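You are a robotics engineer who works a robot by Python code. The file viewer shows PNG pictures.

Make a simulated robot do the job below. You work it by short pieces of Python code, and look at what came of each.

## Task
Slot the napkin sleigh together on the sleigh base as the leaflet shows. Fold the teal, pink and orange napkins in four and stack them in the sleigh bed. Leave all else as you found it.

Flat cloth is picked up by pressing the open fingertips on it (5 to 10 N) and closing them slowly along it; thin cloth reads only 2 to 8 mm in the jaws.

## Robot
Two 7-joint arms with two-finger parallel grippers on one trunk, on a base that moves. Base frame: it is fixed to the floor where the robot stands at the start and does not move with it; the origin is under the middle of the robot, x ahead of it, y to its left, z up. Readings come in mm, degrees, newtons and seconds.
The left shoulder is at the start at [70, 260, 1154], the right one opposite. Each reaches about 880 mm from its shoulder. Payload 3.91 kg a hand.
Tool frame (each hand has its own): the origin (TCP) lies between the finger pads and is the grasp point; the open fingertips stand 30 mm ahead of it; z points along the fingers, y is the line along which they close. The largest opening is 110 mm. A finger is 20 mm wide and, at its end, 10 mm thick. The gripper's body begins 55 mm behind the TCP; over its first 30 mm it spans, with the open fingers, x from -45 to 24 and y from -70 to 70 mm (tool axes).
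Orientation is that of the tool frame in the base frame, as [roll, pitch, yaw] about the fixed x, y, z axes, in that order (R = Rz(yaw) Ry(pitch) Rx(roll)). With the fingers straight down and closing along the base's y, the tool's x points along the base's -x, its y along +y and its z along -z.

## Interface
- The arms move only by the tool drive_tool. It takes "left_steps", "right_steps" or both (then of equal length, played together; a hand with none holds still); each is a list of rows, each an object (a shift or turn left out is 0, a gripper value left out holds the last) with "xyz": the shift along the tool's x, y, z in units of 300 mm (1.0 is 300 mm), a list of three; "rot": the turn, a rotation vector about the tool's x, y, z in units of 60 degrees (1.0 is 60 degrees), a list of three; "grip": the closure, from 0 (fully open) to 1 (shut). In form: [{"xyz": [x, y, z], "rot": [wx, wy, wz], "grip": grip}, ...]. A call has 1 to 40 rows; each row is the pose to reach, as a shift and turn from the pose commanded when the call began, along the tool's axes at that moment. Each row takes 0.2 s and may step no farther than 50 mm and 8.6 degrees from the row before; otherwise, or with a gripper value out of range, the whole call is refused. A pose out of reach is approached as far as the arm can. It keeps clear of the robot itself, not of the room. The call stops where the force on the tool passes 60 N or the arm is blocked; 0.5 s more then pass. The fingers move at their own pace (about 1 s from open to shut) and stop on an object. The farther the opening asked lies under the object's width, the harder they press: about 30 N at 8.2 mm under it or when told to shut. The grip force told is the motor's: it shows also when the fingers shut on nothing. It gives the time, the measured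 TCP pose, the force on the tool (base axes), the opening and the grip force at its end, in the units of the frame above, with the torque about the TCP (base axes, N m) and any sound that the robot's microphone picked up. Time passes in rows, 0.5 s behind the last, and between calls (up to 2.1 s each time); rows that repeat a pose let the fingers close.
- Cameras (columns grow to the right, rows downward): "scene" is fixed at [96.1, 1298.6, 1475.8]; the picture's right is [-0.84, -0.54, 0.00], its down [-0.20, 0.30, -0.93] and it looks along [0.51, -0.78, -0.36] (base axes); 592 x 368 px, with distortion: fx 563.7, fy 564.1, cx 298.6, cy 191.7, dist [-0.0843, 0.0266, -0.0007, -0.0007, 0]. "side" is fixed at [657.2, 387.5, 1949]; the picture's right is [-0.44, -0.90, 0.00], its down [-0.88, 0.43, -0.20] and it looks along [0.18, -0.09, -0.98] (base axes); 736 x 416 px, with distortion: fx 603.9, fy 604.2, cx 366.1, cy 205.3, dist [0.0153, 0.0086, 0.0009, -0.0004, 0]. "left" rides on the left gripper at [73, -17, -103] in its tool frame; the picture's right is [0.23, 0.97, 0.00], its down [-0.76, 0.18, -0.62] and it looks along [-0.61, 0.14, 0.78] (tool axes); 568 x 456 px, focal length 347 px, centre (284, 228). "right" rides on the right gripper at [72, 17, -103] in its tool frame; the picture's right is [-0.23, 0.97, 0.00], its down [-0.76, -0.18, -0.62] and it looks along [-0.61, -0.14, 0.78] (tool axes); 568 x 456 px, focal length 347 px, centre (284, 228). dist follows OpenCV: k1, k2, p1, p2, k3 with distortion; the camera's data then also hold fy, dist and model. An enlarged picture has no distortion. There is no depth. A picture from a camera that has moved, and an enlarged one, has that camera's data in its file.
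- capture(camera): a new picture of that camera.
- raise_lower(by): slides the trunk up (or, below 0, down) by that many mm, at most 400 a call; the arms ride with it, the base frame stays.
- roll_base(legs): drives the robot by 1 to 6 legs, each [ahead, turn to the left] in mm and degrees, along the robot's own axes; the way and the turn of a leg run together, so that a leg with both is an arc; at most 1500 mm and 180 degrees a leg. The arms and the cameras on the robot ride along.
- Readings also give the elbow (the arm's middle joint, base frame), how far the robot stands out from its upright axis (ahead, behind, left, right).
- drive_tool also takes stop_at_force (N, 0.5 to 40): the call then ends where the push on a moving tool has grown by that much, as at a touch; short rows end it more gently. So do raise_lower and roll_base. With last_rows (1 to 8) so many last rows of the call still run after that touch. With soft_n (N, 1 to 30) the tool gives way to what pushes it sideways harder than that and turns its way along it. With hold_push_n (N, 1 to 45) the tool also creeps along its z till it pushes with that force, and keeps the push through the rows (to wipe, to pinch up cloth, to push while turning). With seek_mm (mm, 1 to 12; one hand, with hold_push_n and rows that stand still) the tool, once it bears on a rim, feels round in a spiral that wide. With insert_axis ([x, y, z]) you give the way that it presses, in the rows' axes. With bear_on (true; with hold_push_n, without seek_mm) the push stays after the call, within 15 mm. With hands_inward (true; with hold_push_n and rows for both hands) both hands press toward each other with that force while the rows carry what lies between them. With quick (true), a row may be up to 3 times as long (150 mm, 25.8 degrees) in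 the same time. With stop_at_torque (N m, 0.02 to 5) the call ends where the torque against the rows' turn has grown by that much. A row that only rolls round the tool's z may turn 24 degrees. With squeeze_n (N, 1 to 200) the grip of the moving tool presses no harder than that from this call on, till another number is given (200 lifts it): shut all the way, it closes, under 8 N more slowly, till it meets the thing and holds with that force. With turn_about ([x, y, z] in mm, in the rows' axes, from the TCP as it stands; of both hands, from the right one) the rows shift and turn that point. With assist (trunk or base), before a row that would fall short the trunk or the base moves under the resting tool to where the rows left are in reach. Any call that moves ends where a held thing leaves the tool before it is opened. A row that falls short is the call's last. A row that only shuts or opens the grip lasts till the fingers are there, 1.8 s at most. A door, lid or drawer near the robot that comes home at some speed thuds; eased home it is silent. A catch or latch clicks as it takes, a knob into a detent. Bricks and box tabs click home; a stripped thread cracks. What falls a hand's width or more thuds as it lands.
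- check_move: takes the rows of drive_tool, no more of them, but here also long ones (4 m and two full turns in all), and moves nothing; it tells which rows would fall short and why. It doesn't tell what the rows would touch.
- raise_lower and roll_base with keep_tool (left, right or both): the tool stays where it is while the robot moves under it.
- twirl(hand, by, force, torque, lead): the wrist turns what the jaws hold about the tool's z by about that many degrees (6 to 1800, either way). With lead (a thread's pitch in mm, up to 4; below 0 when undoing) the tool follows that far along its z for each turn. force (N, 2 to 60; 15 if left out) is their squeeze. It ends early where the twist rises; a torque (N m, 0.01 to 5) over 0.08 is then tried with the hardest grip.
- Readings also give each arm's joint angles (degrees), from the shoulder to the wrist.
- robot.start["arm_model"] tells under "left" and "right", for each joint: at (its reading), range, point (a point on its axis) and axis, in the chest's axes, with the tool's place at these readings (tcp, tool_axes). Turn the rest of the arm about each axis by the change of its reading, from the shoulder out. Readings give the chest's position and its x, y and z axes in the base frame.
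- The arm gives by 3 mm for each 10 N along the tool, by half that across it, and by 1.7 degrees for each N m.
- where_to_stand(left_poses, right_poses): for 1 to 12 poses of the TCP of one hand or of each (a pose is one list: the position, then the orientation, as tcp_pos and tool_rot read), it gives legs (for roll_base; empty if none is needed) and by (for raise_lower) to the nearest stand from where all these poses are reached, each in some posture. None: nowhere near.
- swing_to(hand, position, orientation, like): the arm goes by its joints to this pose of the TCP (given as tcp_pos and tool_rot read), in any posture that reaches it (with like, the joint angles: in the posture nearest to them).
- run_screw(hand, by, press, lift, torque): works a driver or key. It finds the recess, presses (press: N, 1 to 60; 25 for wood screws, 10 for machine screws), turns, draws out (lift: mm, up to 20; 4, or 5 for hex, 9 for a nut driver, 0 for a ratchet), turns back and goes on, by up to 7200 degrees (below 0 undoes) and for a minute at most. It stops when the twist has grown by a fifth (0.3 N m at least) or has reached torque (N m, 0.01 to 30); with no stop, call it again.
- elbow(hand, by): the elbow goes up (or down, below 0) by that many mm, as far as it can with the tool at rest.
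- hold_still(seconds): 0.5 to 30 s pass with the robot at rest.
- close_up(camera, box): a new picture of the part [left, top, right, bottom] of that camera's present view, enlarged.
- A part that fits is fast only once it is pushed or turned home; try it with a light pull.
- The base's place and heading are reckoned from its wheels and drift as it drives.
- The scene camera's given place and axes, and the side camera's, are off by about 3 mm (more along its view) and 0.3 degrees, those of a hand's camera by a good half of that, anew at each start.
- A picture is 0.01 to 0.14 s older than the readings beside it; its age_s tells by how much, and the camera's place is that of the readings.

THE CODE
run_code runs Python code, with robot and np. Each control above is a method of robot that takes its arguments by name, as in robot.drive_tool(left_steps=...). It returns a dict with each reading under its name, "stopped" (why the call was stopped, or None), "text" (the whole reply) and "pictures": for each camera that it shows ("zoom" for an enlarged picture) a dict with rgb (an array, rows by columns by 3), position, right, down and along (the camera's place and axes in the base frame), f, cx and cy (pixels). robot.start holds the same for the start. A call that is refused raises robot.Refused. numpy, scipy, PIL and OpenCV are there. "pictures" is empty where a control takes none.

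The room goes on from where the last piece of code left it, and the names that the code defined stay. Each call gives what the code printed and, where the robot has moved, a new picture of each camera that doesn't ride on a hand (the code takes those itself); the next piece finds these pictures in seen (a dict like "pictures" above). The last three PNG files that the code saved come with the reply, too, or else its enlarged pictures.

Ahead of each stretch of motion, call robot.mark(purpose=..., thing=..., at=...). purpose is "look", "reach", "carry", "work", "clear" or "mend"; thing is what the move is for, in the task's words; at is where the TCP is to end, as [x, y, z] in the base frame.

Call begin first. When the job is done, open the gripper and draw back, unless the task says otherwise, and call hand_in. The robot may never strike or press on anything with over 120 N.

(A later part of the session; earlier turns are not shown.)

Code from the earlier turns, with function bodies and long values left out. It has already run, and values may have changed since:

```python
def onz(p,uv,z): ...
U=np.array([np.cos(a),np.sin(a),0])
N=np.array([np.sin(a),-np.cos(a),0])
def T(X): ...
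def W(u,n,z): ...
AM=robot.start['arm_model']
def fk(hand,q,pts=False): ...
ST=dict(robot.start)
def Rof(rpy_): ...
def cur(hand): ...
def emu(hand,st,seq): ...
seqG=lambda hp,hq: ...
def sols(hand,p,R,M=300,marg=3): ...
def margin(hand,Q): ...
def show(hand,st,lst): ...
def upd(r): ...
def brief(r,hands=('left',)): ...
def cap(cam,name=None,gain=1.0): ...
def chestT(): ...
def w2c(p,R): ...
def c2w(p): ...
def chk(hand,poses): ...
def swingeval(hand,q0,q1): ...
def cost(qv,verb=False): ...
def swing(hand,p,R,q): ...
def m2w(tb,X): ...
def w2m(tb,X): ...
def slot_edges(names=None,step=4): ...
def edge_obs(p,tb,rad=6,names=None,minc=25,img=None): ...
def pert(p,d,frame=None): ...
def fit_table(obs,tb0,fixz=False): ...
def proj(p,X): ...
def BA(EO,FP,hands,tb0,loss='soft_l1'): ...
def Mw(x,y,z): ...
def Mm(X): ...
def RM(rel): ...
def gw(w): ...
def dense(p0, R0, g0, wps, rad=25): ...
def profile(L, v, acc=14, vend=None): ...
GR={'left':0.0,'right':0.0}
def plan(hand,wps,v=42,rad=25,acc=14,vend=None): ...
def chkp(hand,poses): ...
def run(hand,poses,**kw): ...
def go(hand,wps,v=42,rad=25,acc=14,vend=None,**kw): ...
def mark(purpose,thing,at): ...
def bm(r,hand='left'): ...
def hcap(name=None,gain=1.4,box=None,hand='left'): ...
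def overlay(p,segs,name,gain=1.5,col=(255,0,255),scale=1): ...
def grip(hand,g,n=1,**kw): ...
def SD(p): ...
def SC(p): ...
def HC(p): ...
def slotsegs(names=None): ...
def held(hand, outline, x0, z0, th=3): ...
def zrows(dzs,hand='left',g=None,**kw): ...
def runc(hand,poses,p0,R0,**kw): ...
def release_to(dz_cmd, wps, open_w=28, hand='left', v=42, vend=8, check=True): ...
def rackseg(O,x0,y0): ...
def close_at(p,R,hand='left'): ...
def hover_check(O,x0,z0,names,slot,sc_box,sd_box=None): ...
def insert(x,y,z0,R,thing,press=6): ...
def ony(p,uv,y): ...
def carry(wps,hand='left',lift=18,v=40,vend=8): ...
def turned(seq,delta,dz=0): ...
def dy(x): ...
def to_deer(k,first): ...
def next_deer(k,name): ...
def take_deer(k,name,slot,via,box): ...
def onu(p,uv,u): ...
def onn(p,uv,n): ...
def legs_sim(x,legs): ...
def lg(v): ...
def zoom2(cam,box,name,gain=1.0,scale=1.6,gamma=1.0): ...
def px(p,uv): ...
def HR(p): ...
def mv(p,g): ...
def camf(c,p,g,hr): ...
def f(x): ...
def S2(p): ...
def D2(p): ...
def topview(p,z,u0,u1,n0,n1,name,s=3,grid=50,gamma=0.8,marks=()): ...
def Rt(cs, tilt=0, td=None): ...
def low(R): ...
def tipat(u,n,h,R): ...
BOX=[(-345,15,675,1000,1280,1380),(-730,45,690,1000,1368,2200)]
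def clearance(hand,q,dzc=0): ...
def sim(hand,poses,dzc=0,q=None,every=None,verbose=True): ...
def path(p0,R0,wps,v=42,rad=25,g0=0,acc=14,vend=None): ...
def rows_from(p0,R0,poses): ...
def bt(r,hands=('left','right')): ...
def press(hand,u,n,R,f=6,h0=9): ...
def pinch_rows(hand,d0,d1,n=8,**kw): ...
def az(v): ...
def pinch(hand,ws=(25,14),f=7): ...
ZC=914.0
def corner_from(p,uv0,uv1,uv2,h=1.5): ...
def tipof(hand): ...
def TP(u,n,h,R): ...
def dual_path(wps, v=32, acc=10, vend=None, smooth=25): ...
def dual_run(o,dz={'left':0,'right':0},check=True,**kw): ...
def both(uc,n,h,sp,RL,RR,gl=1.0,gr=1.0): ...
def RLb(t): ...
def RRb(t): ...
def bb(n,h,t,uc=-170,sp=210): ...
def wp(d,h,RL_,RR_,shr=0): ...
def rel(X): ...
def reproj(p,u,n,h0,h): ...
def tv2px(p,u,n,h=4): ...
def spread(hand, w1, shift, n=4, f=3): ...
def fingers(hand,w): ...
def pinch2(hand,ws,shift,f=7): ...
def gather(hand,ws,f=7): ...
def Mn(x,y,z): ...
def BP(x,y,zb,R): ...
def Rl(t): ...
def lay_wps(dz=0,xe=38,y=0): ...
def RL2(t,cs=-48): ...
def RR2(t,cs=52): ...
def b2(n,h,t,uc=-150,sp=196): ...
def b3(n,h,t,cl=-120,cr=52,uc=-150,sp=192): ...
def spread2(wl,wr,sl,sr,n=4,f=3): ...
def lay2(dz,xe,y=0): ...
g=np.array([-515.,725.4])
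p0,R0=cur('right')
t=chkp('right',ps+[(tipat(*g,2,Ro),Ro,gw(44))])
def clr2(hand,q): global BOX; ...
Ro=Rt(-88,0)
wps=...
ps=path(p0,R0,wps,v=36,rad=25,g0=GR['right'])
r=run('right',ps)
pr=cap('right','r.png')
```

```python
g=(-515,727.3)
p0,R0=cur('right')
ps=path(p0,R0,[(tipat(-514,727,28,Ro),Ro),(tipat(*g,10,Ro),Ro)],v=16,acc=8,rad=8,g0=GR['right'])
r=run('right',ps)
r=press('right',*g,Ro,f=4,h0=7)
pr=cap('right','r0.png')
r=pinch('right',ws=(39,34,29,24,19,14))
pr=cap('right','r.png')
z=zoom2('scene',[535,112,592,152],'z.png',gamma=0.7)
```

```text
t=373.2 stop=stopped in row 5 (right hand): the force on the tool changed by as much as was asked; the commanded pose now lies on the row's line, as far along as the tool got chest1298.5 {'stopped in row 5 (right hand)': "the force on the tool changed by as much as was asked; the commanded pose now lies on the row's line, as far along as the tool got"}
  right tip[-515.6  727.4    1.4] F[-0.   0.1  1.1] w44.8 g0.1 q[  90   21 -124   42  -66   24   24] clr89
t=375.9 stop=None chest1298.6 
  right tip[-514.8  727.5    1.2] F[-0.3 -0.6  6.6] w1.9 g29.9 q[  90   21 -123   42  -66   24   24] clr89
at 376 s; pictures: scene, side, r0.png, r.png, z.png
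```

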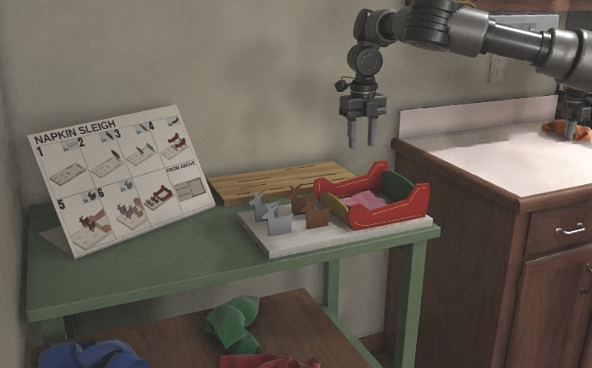

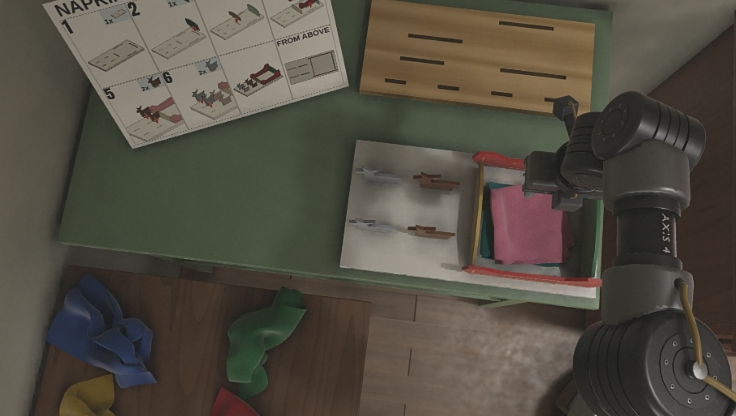

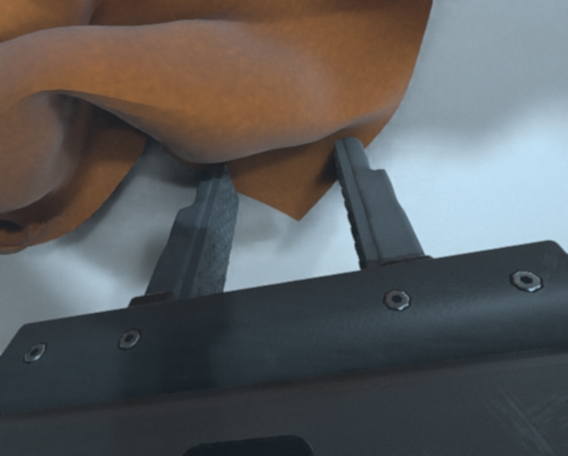

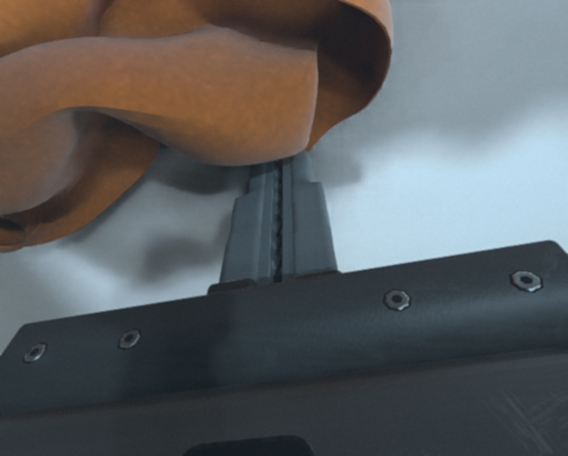

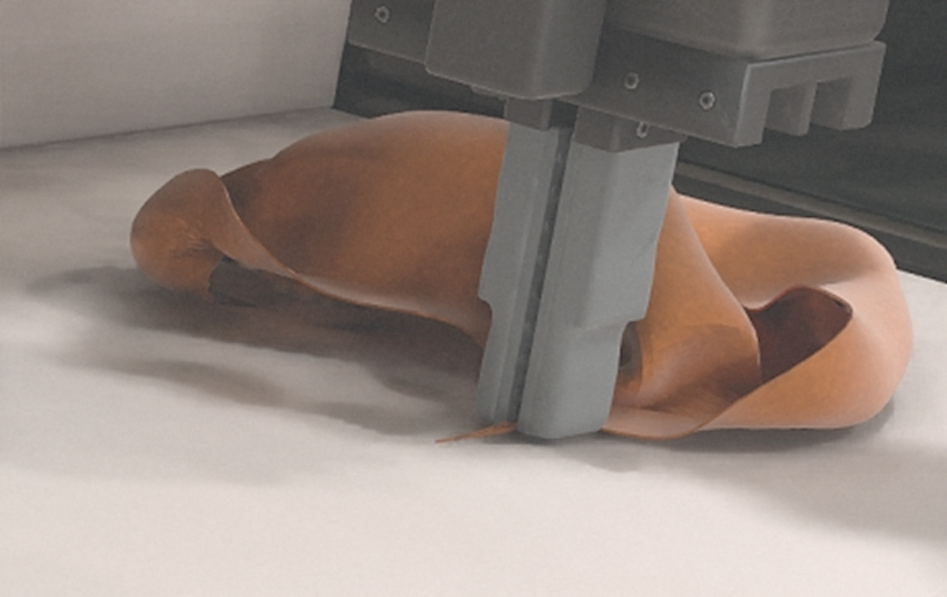

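```python
p0,R0=cur('right')
Re=Rt(-10,6,180)
wps=[(TP(-505,700,32,Rt(-82)),Rt(-82)),(TP(-450,575,52,Rt(-45)),Rt(-45)),(TP(-400,445,42,Re),Re)]
ps=path(p0,R0,wps,v=30,acc=8,rad=25,g0=1.0)
print(len(ps));sim('right',ps,every=3);t=chkp('right',ps);print(t[:300])
```

```text
18
   0 [-513.  723.  950.] [  91.   22. -123.   45.  -66.   22.   25.] 0.0 84
   3 [-497.  681.  979.] [  97.   30. -120.   68.  -67.   15.   26.] 0.0 65
   6 [-473.  626.  988.] [ 101.   35. -121.   88.  -65.   10.   23.] 0.0 78
   9 [-449.  571.  995.] [ 104.   37. -122.  104.  -65.    5.   19.] 0.0 92
   12 [-426.  513.  991.] [ 105.   37. -123.  116.  -63.    3.   14.] 0.0 116
   15 [-405.  461.  987.] [ 105.   36. -124.  126.  -62.    1.    9.] 0.0 143
right end [ 105.   35. -125.  128.  -62.    0.    8.] max err 0.0 min clear 65
every row is in reach
at 376 s; pictures: scene, side
```

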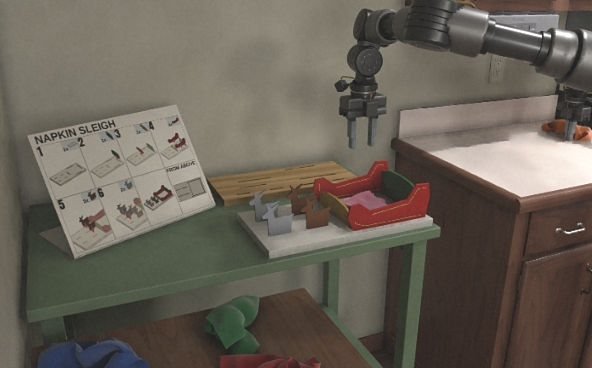

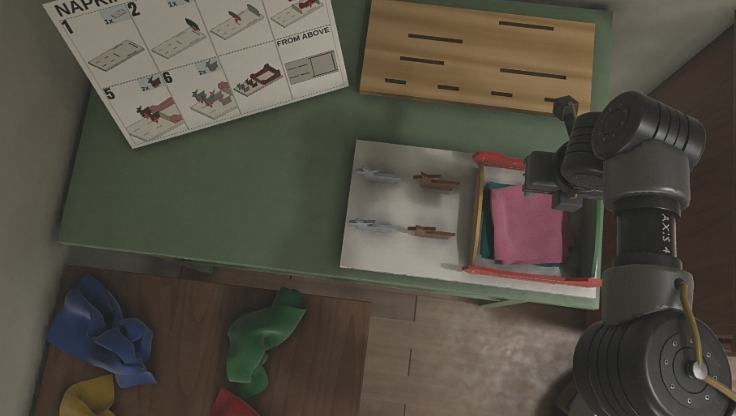

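```python
Re=Rt(-20,6,180)
wps=[(TP(-503,700,32,Rt(-82)),Rt(-82)),(TP(-435,575,52,Rt(-50)),Rt(-50)),(TP(-375,440,45,Re),Re)]
ps=path(p0,R0,wps,v=30,acc=8,rad=25,g0=1.0)
sim('right',ps);t=chkp('right',ps);print(t[:200])
if 'every row' in t:
    mark('work','orange napkin',ps[-1][0])
    r=run('right',ps);bt(r,['right'])
    pr=cap('right','r.png')
    z=zoom2('scene',[505,115,592,180],'z.png',gamma=0.7)
```

```text
right end [ 104.   31. -123.  129.  -62.    0.   23.] max err 0.0 min clear 65
every row is in reach
t=379.6 stop=None chest1298.9 
  right tip[-377.1  445.9   42.4] F[-0.2 -0.2  0. ] w1.7 g29.8 q[  99   33 -115  128  -69    0   23] clr149
at 380 s; pictures: scene, side, r.png, z.png
```

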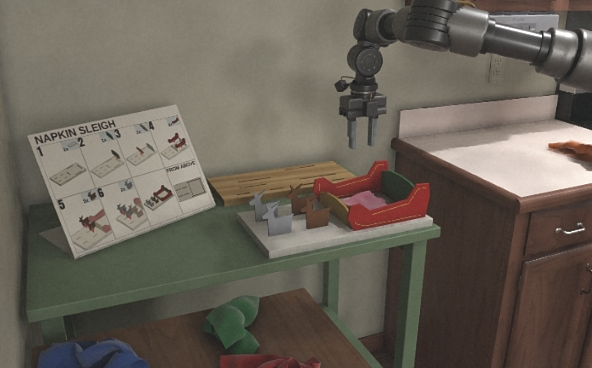

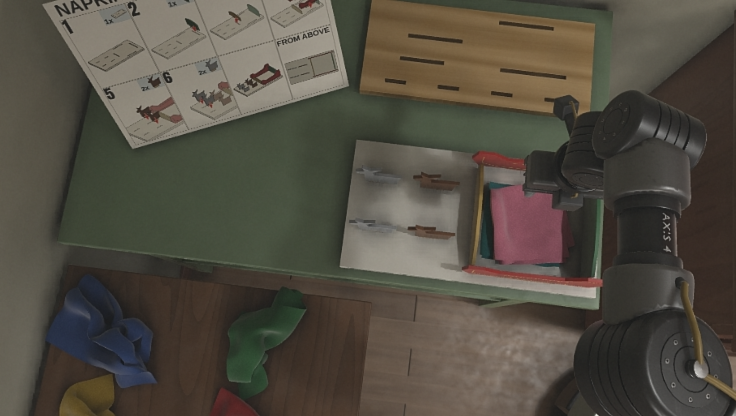

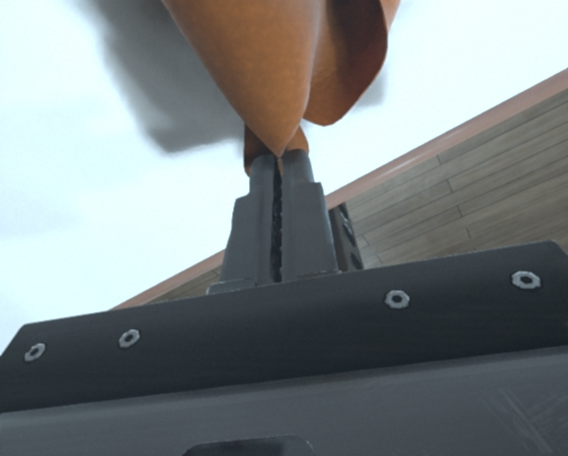

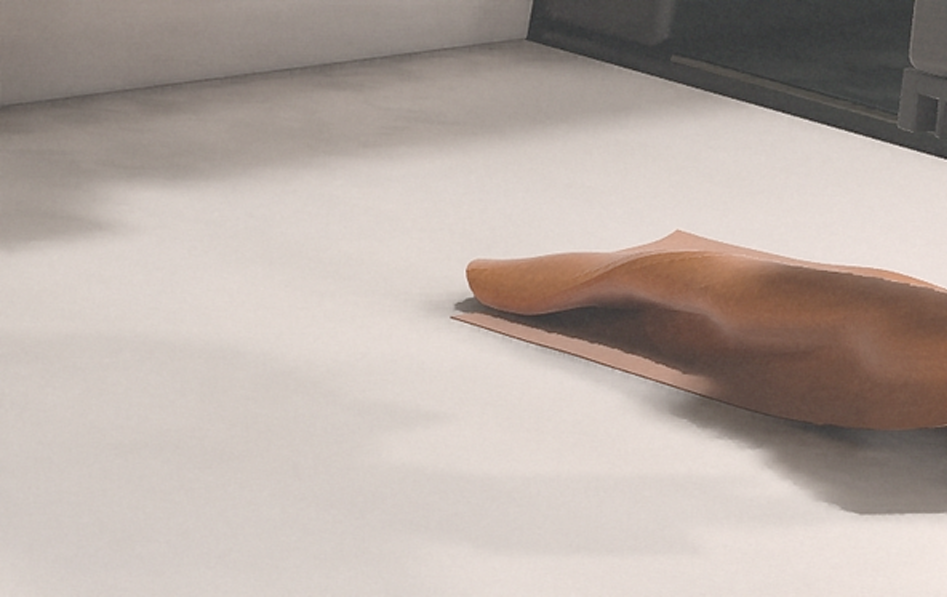

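```python
z=zoom2('scene',[540,130,592,165],'z.png',gamma=0.6,scale=2.0)
zs=S2(z);zs['sc']=z['sc']
print(np.round(proj(zs,W(-377,446,ZC+42))*z['sc']))
```

```text
[[1581.  565.]]
at 380 s; pictures: z.png
```

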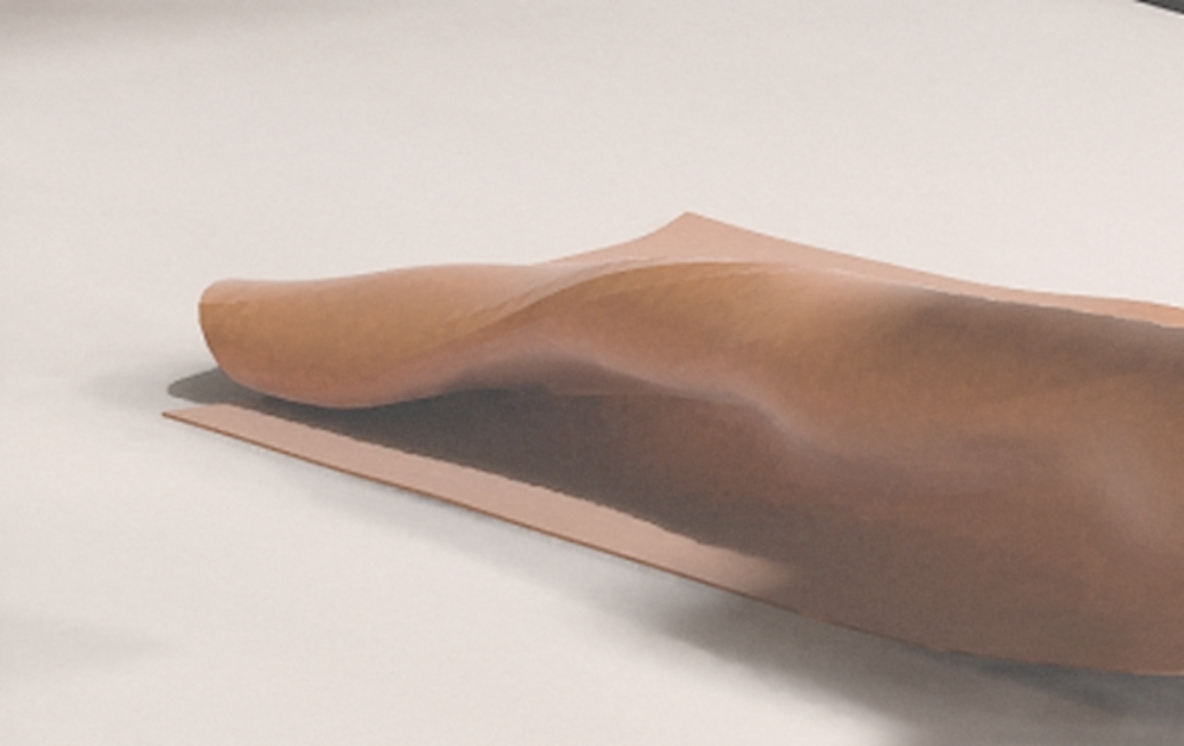

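```python
for nm,uv,h in [('C2',(163,413),1.5),('edge a',(480,515),1.5),('edge b',(800,612),1.5),('edge c',(1000,662),3),('far edge vis',(228,403),1.5),('shadow tip',(168,390),0),('roll top',(203,295),25),('roll low',(330,407),12),('roll foot',(560,395),2),('C4',(688,212),3),('far mid',(550,262),3),('right edge',(1184,305),3)]:
    print(nm,np.round(T(onz(zs,px(z,uv),ZC+h))[:2],1))
```

```text
C2 [-352.4  677.8]
edge a [-356.6  617.4]
edge b [-363.1  561.8]
edge c [-367.1  528.9]
far edge vis [-366.4  677.8]
shadow tip [-367.   690.6]
roll top [-345.3  667.5]
roll low [-351.6  644.9]
roll foot [-418.4  659. ]
C4 [-520.8  727. ]
far mid [-475.   713.8]
right edge [-552.3  654.2]
at 380 s; pictures: none, as the robot has not moved
```

```python
RLh=Rt(-100,24);RRe=Rt(5,27,180)
o=dual_path([((150,510,150,Rt(-35,8,-90),gw(44)),(-392,412,44,Rt(-12,12,180),1.0)),((-130,520,115,Rt(-75,18,-90),gw(44)),(-415,368,42,Rt(-3,20,180),1.0)),((-305,552,72,RLh,gw(44)),(-432,335,40,RRe,1.0))],v=42,acc=10,smooth=50)
r=dual_run(o,check='only')
qL=sim('left',o['left'],every=3);qR=sim('right',o['right'],every=4)
def armdist(qL,qR):
    pts={}
    for h,q in (('left',qL),('right',qR)):
        t_,R_,P_=fk(h,q,True);cam=t_+R_@np.array([80,0,-105.]);b=t_+R_@np.array([-10,0,-75.])
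        caps=[(P_[1],P_[3],65),(P_[3],P_[4],58),(P_[4],P_[5],50),(P_[5],b,45),(cam,cam,28),(b+R_[:,1]*45,b-R_[:,1]*45,40)]
        pts[h]=[(np.linspace(a_,b_,8),r_) for a_,b_,r_ in caps]
    return min(np.linalg.norm(A[:,None]-B[None],axis=2).min()-ra-rb for A,ra in pts['left'] for B,rb in pts['right'])
print('arm gap',armdist(qL,qR))
qq=sim('left',[(tipat(-372,548,3,RLh),RLh)],q=qL);print('gap at pinch',armdist(qq,qR))
```

```text
22 rows; tip spacing 253 821
left end [  99.   -9. -115.   80.  -40.   17.  -95.] max err 0.0 min clear 69
right end [ 102.   40. -128.  132.  -62.   14.   -8.] max err 0.0 min clear 149
every row is in reach
   0 [ 432.  555. 1082.] [ 117.   60. -128.   77.  -79.   17.  -77.] 0.0 338
   3 [ 352.  542. 1085.] [ 119.   61. -125.   95.  -78.   15.  -70.] 0.0 285
   6 [ 230.  522. 1091.] [ 119.   56. -121.  113.  -72.   15.  -60.] 0.0 196
   9 [ 109.  511. 1088.] [ 116.   44. -117.  122.  -63.   12.  -55.] 0.0 116
   12 [ -12.  516. 1072.] [ 110.   29. -114.  120.  -55.    8.  -59.] 0.0 115
   15 [-133.  523. 1054.] [ 106.   13. -112.  110.  -49.    7.  -70.] 0.0 102
   18 [-245.  545. 1026.] [ 101.   -2. -114.   90.  -43.   12.  -87.] 0.0 76
   21 [-293.  554. 1013.] [  99.   -9. -115.   80.  -40.   17.  -95.] 0.0 69
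left end [  99.   -9. -115.   80.  -40.   17.  -95.] max err 0.0 min clear 69
   0 [-376.  443.  987.] [  99.   33. -116.  128.  -69.    0.   23.] 0.0 149
   4 [-383.  432.  987.] [ 101.   34. -119.  129.  -66.    2.   19.] 0.0 152
   8 [-393.  417.  987.] [ 102.   35. -121.  130.  -65.    5.   13.] 0.0 158
   12 [-406.  394.  986.] [ 102.   36. -124.  131.  -63.    8.    7.] 0.0 167
   16 [-420.  369.  983.] [ 102.   38. -126.  132.  -63.   11.   -1.] 0.0 178
   20 [-431.  350.  981.] [ 102.   40. -128.  132.  -62.   14.   -8.] 0.0 186
right end [ 102.   40. -128.  132.  -62.   14.   -8.] max err 0.0 min clear 149
arm gap 78.79303120862699
left end [  88.  -22. -117.   58.  -42.   18. -101.] max err 0.0 min clear 101
gap at pinch 33.5849365289221
at 380 s; pictures: scene, side
```

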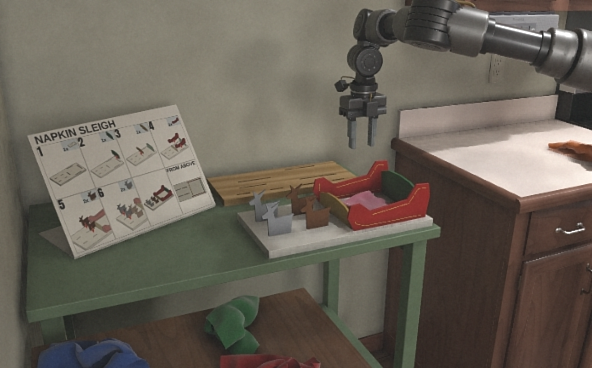

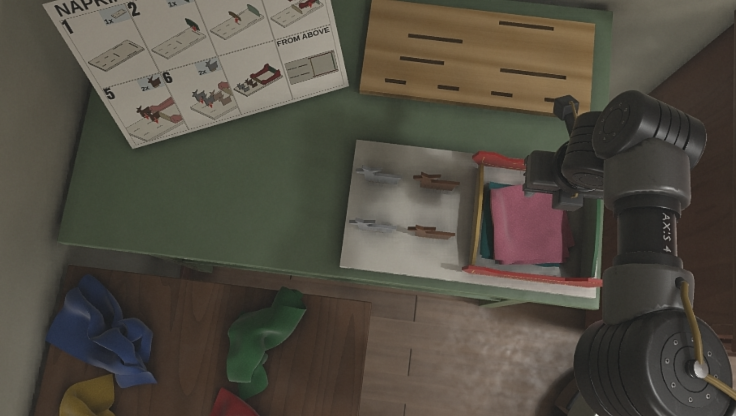

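```python
RRe=Rt(-5,24,180)
o=dual_path([((150,510,150,Rt(-35,8,-90),gw(44)),(-396,414,44,Rt(-15,12,180),1.0)),((-130,520,115,Rt(-75,18,-90),gw(44)),(-425,372,42,Rt(-9,19,180),1.0)),((-305,555,72,RLh,gw(44)),(-448,342,40,RRe,1.0))],v=42,acc=10,smooth=50)
qL=sim('left',o['left'],verbose=False);qR=sim('right',o['right'],verbose=False);qq=sim('left',[(tipat(-375,552,3,RLh),RLh)],q=qL,verbose=False);print('gap',armdist(qL,qR),armdist(qq,qR))
mark('reach','orange napkin',TP(-305,555,72,RLh))
r=dual_run(o)
pl=cap('left','l.png')
topview(HC(pl),ZC+1.5,-480,-300,440,660,'t.png',s=4,grid=20,gamma=0.7)
z=zoom2('scene',[540,135,592,170],'z.png',gamma=0.6,scale=2.0)
```

```text
gap 95.3733983089154 44.259233104312145
22 rows; tip spacing 259 821
left end [  99.   -9. -116.   79.  -40.   17.  -95.] max err 0.0 min clear 66
right end [ 103.   43. -129.  133.  -63.   11.   -0.] max err 0.0 min clear 149
t=384.5 stop=None chest1299.3 
  left tip[-298.8  556.2   69.5] F[ 0.   0.2 -0.2] w44.3 g0.1 q[  96   -8 -110   78  -47   15  -99] clr62
  right tip[-449.5  350.1   36.6] F[-0.1 -0.1  0.1] w1.7 g30.2 q[  98   45 -120  133  -70   11    0] clr196
at 384 s; pictures: scene, side, l.png, t.png, z.png
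```

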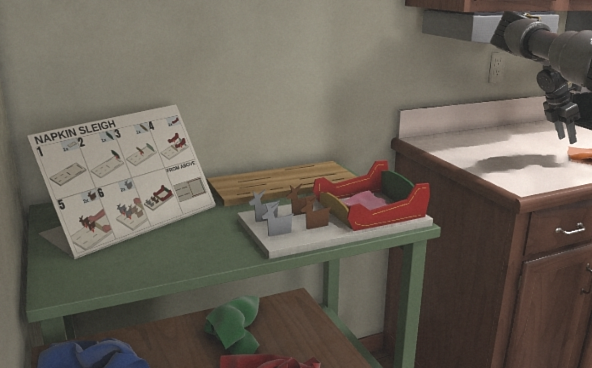

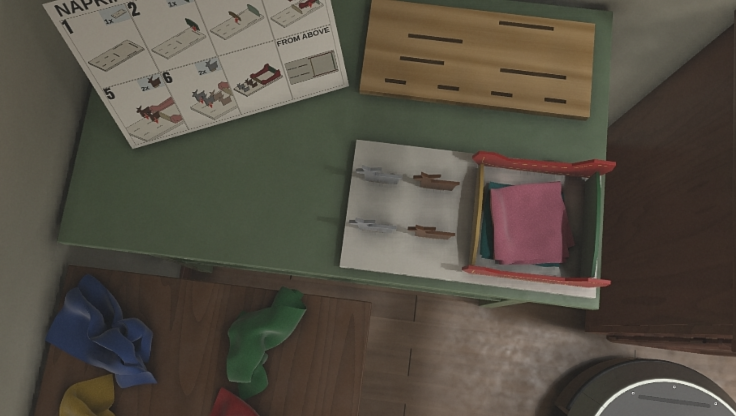

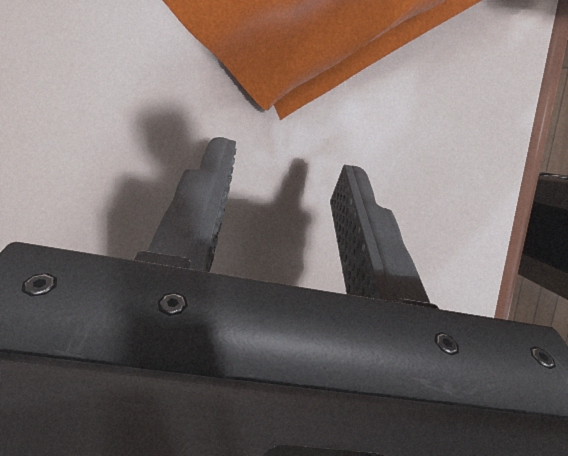

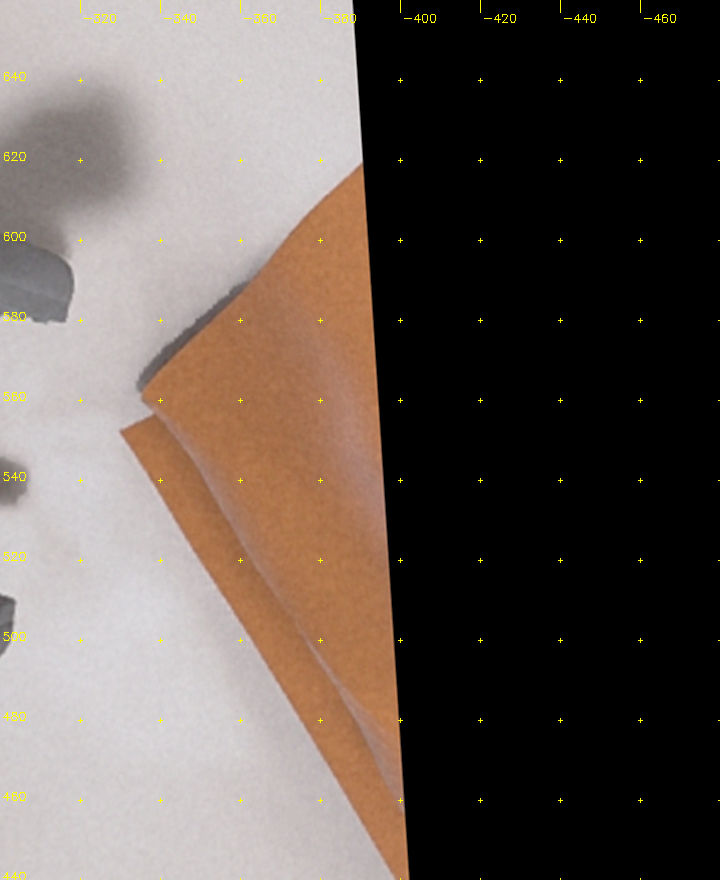

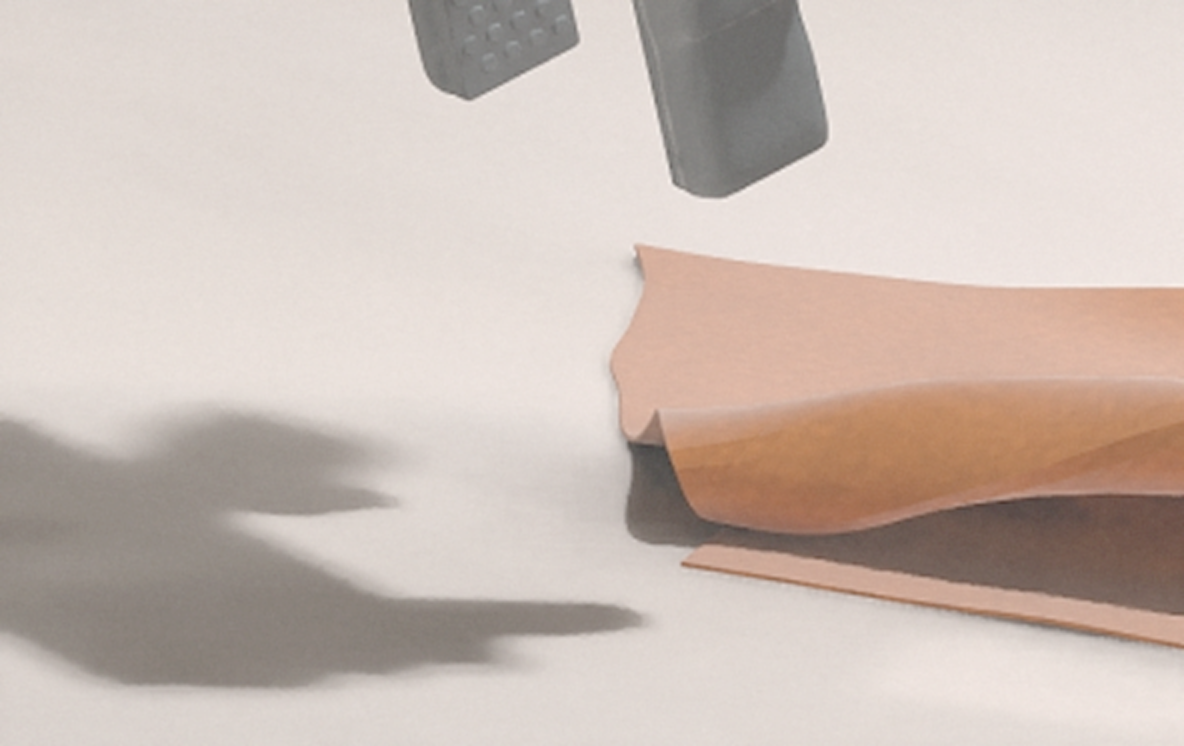

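```python
C2=np.array([-330.,552.3]);ea=np.array([-68.,-112.3]);ea/=np.linalg.norm(ea);eb=np.array([ea[1],-ea[0]])
print('az',az(ea),az(eb))
for tl in (0,6,12):
    Rg=Rt(az(eb),tl)
    a0=33
    P=lambda b_,h:tipat(*(C2+a0*ea+b_*eb),h,Rg)
    p0,R0=cur('left')
    ps=path(p0,R0,[(P(-22,30),Rg,gw(40)),(P(-13,7),Rg,gw(40))],v=30,acc=8,rad=10,g0=GR['left'])
    qq=sim('left',ps+[(P(5,2),Rg)])
    print(tl,len(ps),chkp('left',ps+[(P(5,2),Rg,gw(40))])[:150],'gap',round(armdist(qq,np.array(ST['right_joint angles']))))
```

```text
az -148.80421741233943 -58.804217412339426
left end [ 78. -22. -91.  59. -81. -11. -70.] max err 49.2 min clear 64
0 13 left hand would fall short: row 9, 10, 11, 12, 13, 14 (row 9: joint 2, 5 at its end (1 is at the shoulder); short by 4.0 mm and 2.0 degrees; no clear  gap 47
left end [ 77. -22. -90.  59. -78. -15. -71.] max err 31.8 min clear 64
6 13 left hand would fall short: row 11, 12, 13, 14 (row 11: joint 2, 5 at its end (1 is at the shoulder); short by 10.0 mm and 2.0 degrees; no clear postu gap 42
left end [ 75. -22. -88.  60. -76. -19. -72.] max err 10.3 min clear 64
12 12 left hand would fall short: row 13 (row 13: joint 2 at its end (1 is at the shoulder); short by 6.0 mm and 0.0 degrees; no clear posture reaches the l gap 36
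at 384 s; pictures: scene, side
```

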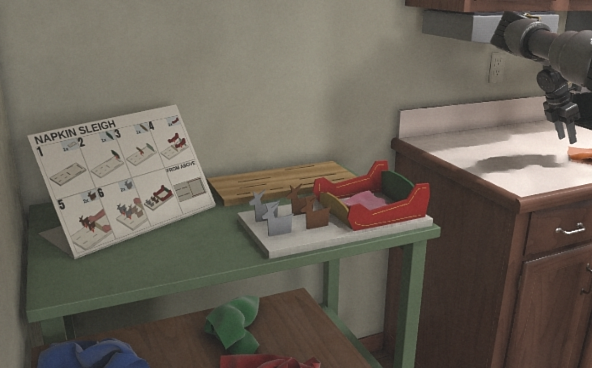

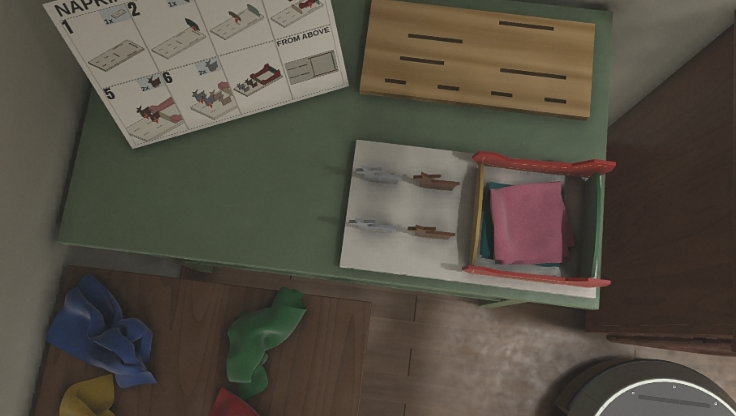

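```python
def armpair(qL,qR):
    pts={};nm=['upper','fore','wrist','hand','cam','body']
    for h,q in (('left',qL),('right',qR)):
        t_,R_,P_=fk(h,q,True);cam=t_+R_@np.array([80,0,-105.]);b=t_+R_@np.array([-10,0,-75.])
        caps=[(P_[1],P_[3],65),(P_[3],P_[4],58),(P_[4],P_[5],50),(P_[5],b,45),(cam,cam,28),(b+R_[:,1]*45,b-R_[:,1]*45,40)]
        pts[h]=[(np.linspace(a_,b_,8),r_) for a_,b_,r_ in caps]
    L=[(round(np.linalg.norm(A[:,None]-B[None],axis=2).min()-ra-rb),nm[i],nm[j]) for i,(A,ra) in enumerate(pts['left']) for j,(B,rb) in enumerate(pts['right'])]
    return sorted(L)[:3]
print(AM['left']['range'])
for tl in (16,20,24):
    Rg=Rt(az(eb),tl)
    P=lambda b_,h:tipat(*(C2+a0*ea+b_*eb),h,Rg)
    ps=path(p0,R0,[(P(-22,30),Rg,gw(40)),(P(-13,7),Rg,gw(40))],v=30,acc=8,rad=10,g0=GR['left'])
    qq=sim('left',ps+[(P(5,2),Rg)])
    print(tl,len(ps),chkp('left',ps+[(P(12,-4),Rg,gw(40))])[:150],armpair(qq,np.array(ST['right_joint angles'])))
```

```text
[[-66.0, 170.0], [-23.0, 147.0], [-147.0, 147.0], [2.0, 144.0], [-84.0, 84.0], [-115.0, 115.0], [-172.0, 172.0]]
left end [  83.  -22. -103.   66.  -64.   -9.  -62.] max err 0.0 min clear 64
16 12 every row is in reach [(34, 'body', 'body'), (44, 'body', 'cam'), (50, 'cam', 'cam')]
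left end [  89.  -21. -112.   74.  -53.   -7.  -53.] max err 0.0 min clear 64
20 12 every row is in reach [(35, 'body', 'body'), (50, 'body', 'cam'), (53, 'cam', 'cam')]
left end [  88.  -18. -112.   78.  -50.  -13.  -54.] max err 0.0 min clear 64
24 12 every row is in reach [(36, 'body', 'body'), (56, 'cam', 'cam'), (57, 'body', 'cam')]
at 384 s; pictures: scene, side
```

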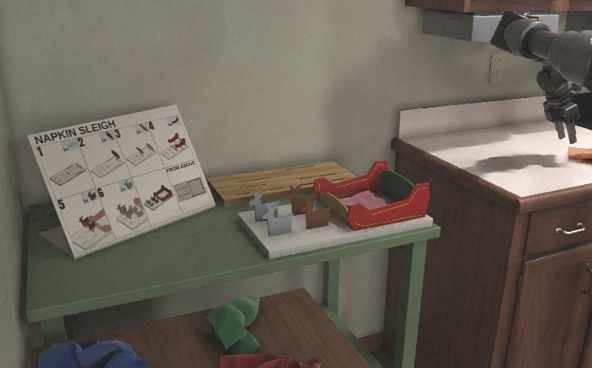

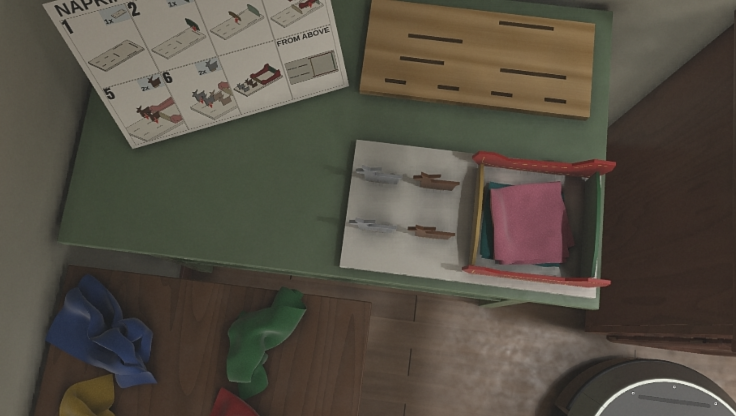

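```python
Rg=Rt(az(eb),18)
P=lambda b_,h:tipat(*(C2+a0*ea+b_*eb),h,Rg)
ps=path(p0,R0,[(P(-24,30),Rg,gw(40)),(P(-15,5),Rg,gw(40))],v=30,acc=8,rad=10,g0=GR['left'])
ps+=[(P(b_,4.2),Rg,gw(40)) for b_ in (-10,-4,1,5)]
t=chkp('left',ps);print(t[:150])
if 'every row' in t:
    mark('reach','orange napkin',P(5,2))
    r=run('left',ps);bt(r,['left'])
    pl=cap('left','l.png')
    topview(HC(pl),ZC+1.5,-420,-290,460,610,'t.png',s=6,grid=20,gamma=0.7)
    z=zoom2('scene',[550,140,592,167],'z.png',gamma=0.6,scale=2.0)
```

```text
every row is in reach
t=388.4 stop=None chest1298.8 
  left tip[-351.2  527.7    3.9] F[-0.   0.1 -0.2] w40.3 g0.0 q[  88  -22 -110   71  -57   -6  -55] clr141
at 388 s; pictures: scene, side, l.png, t.png, z.png
```

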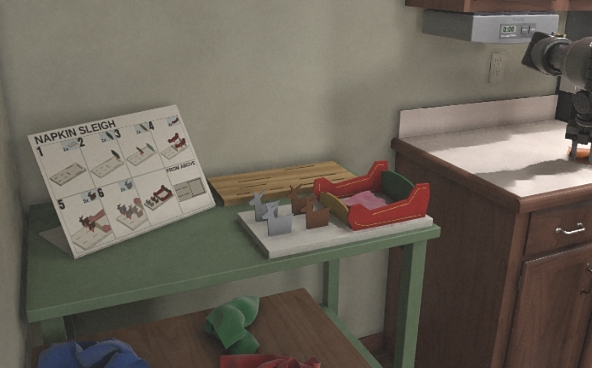

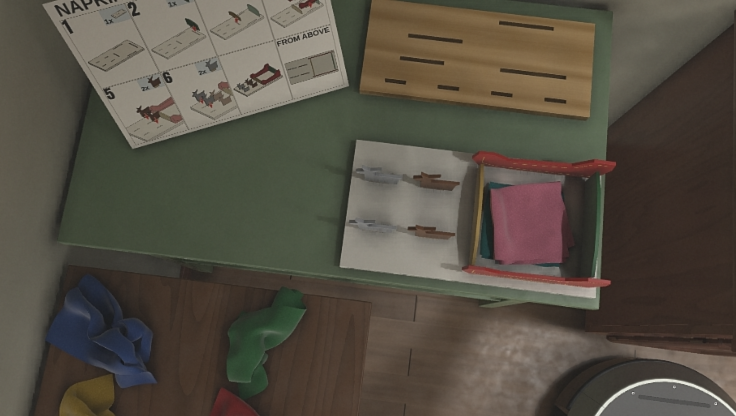

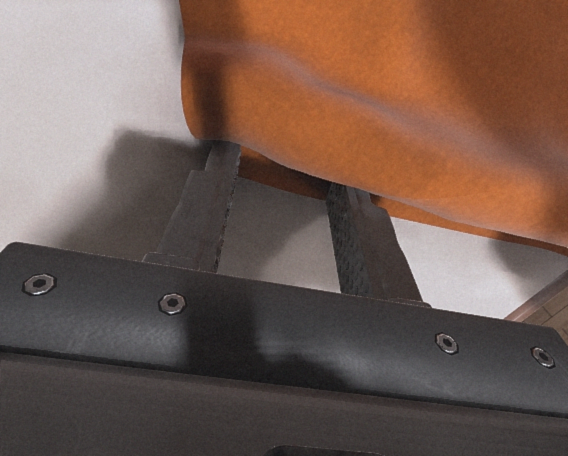

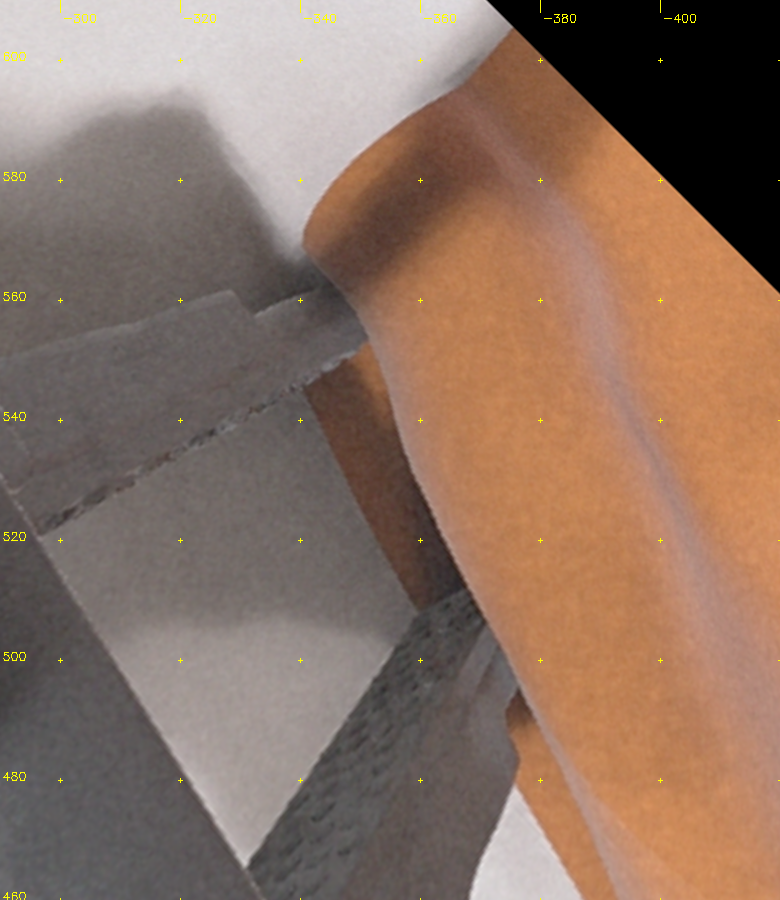

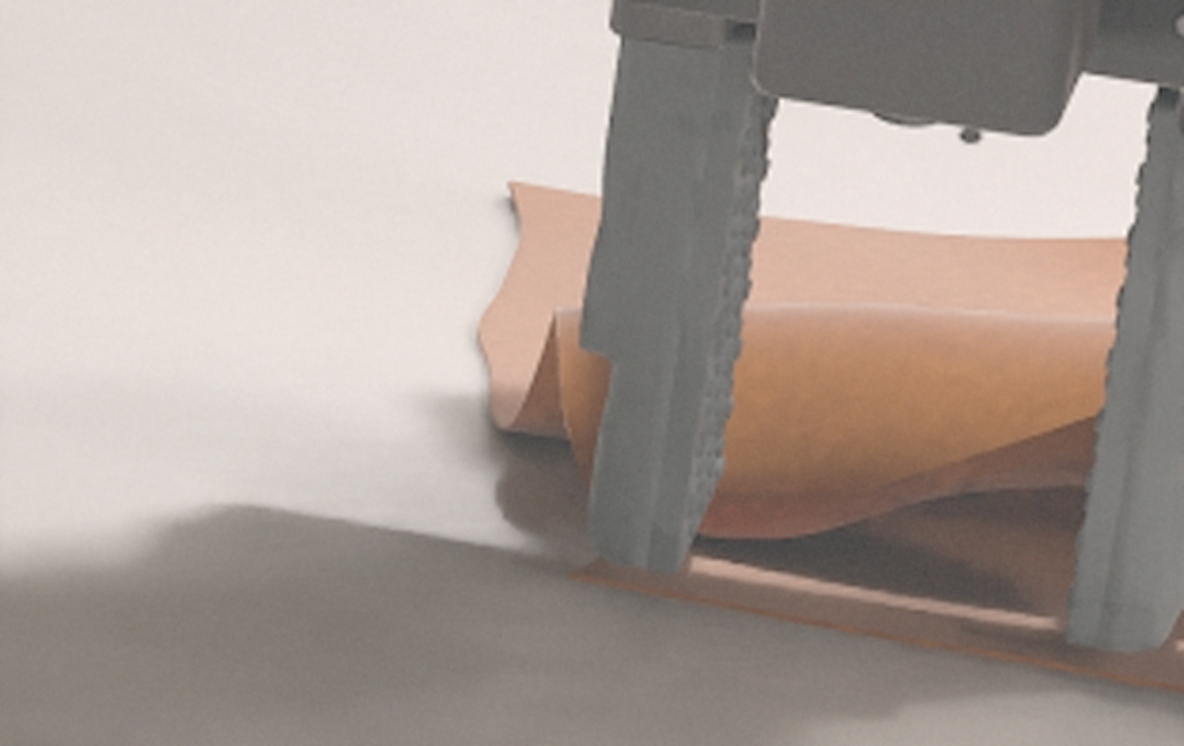

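```python
g=C2+(a0+0.5)*ea+13*eb
r=run('left',[(tipat(*(g-4*eb),4.2,Rg),Rg,gw(40)),(tipat(*g,4,Rg),Rg,gw(40))])
r=press('left',*g,Rg,f=4,h0=3.5)
pl=cap('left')
topview(HC(pl),ZC+1.5,-420,-290,460,610,'t.png',s=6,grid=20,gamma=0.7)
z=zoom2('scene',[550,140,592,167],'z.png',gamma=0.6,scale=2.0)
```

```text
t=390.4 stop=stopped in row 3 (left hand): the force on the tool changed by as much as was asked; the commanded pose now lies on the row's line, as far along as the tool got chest1298.8 {'stopped in row 3 (left hand)': "the force on the tool changed by as much as was asked; the commanded pose now lies on the row's line, as far along as the tool got"}
  left tip[-359.2  531.     2.2] F[-0.2  0.1  0.8] w40.3 g0.0 q[  87  -23 -110   68  -56   -5  -57] clr139
at 390 s; pictures: scene, side, t.png, z.png
```

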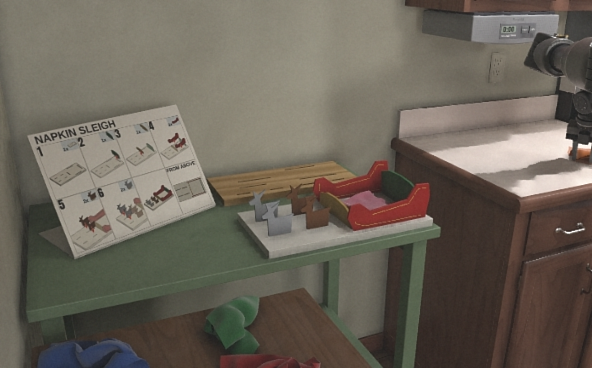

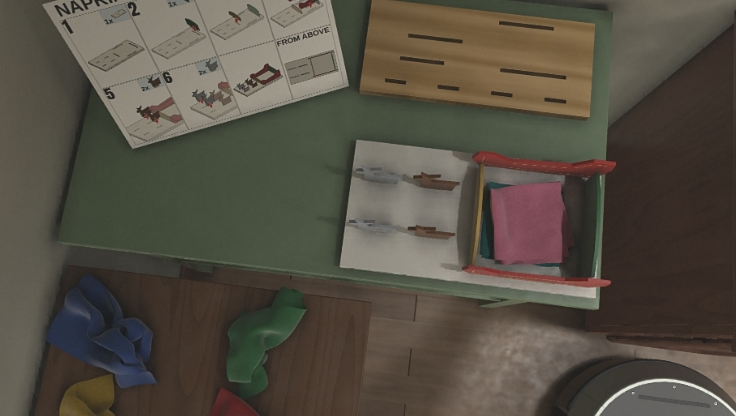

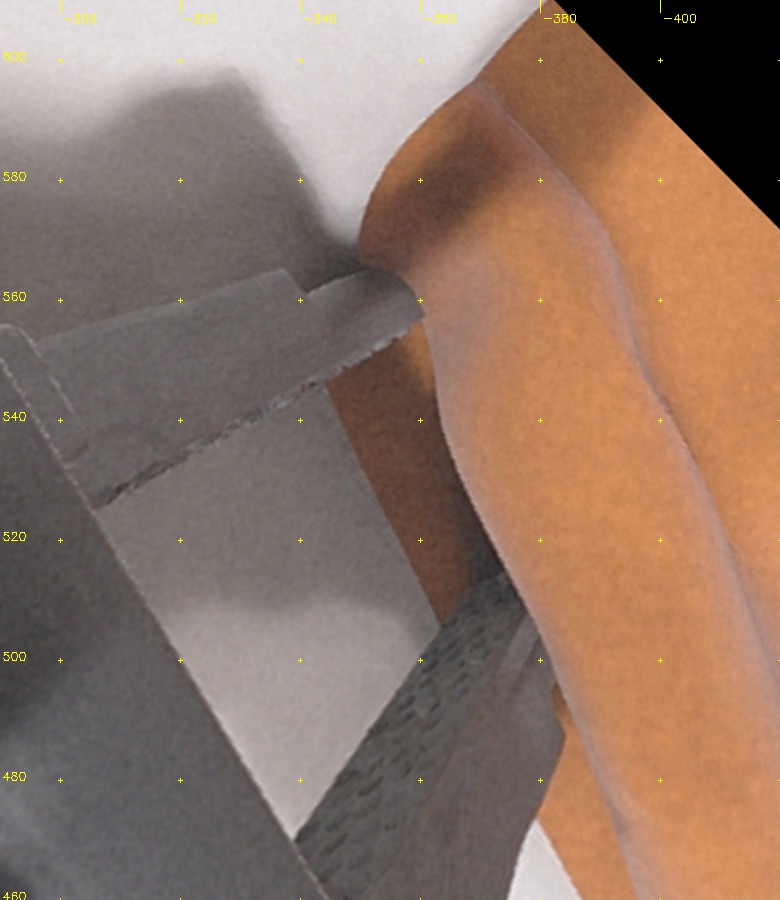

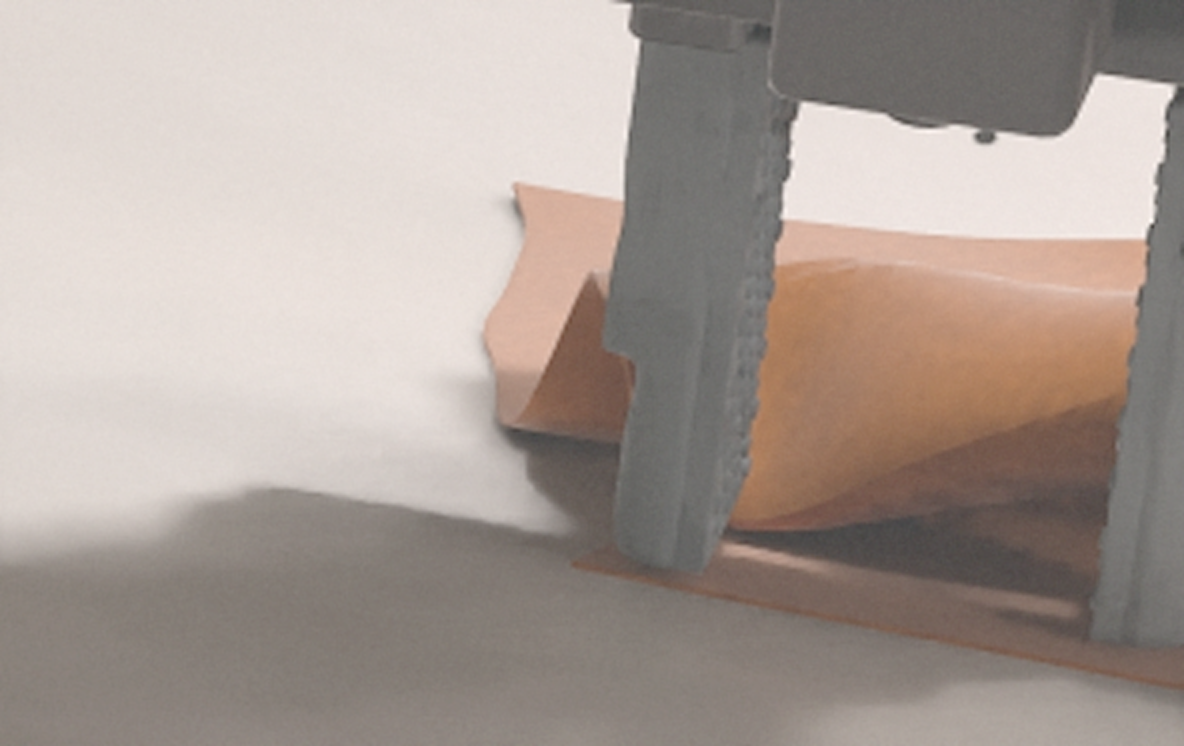

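```python
p,R=cur('left');sh=18*ea;d3=sh[0]*U+sh[1]*N
t=chk('left',[(p+d3,R),(p+d3-[0,0,3],R)]);print(t[:200])
if 'every row' in t:
    mark('work','orange napkin',p+d3)
    ws=(35,30,25,20,14);n=len(ws)
    ps=[(p,R,GR['left'])]+[(p+d3*(40-w)/36.,R,gw(w)) for w in ws]+[(p+d3,R,1.0)]
    r=run('left',ps,hold_push_n=7);bt(r)
    pl=cap('left','l.png')
    z=zoom2('scene',[550,140,592,167],'z.png',gamma=0.6,scale=2.0)
```

```text
every row is in reach
t=392.3 stop=None chest1298.8 
  left tip[-368.2  516.5    1.9] F[-0.3  1.4  7. ] w2.3 g30.1 q[  87  -24 -110   68  -57   -6  -56] clr151
  right tip[-448.9  349.9   36.9] F[ 0.1 -0.2  0. ] w1.7 g30.1 q[  98   45 -121  133  -70   11    0] clr196
at 392 s; pictures: scene, side, l.png, z.png
```

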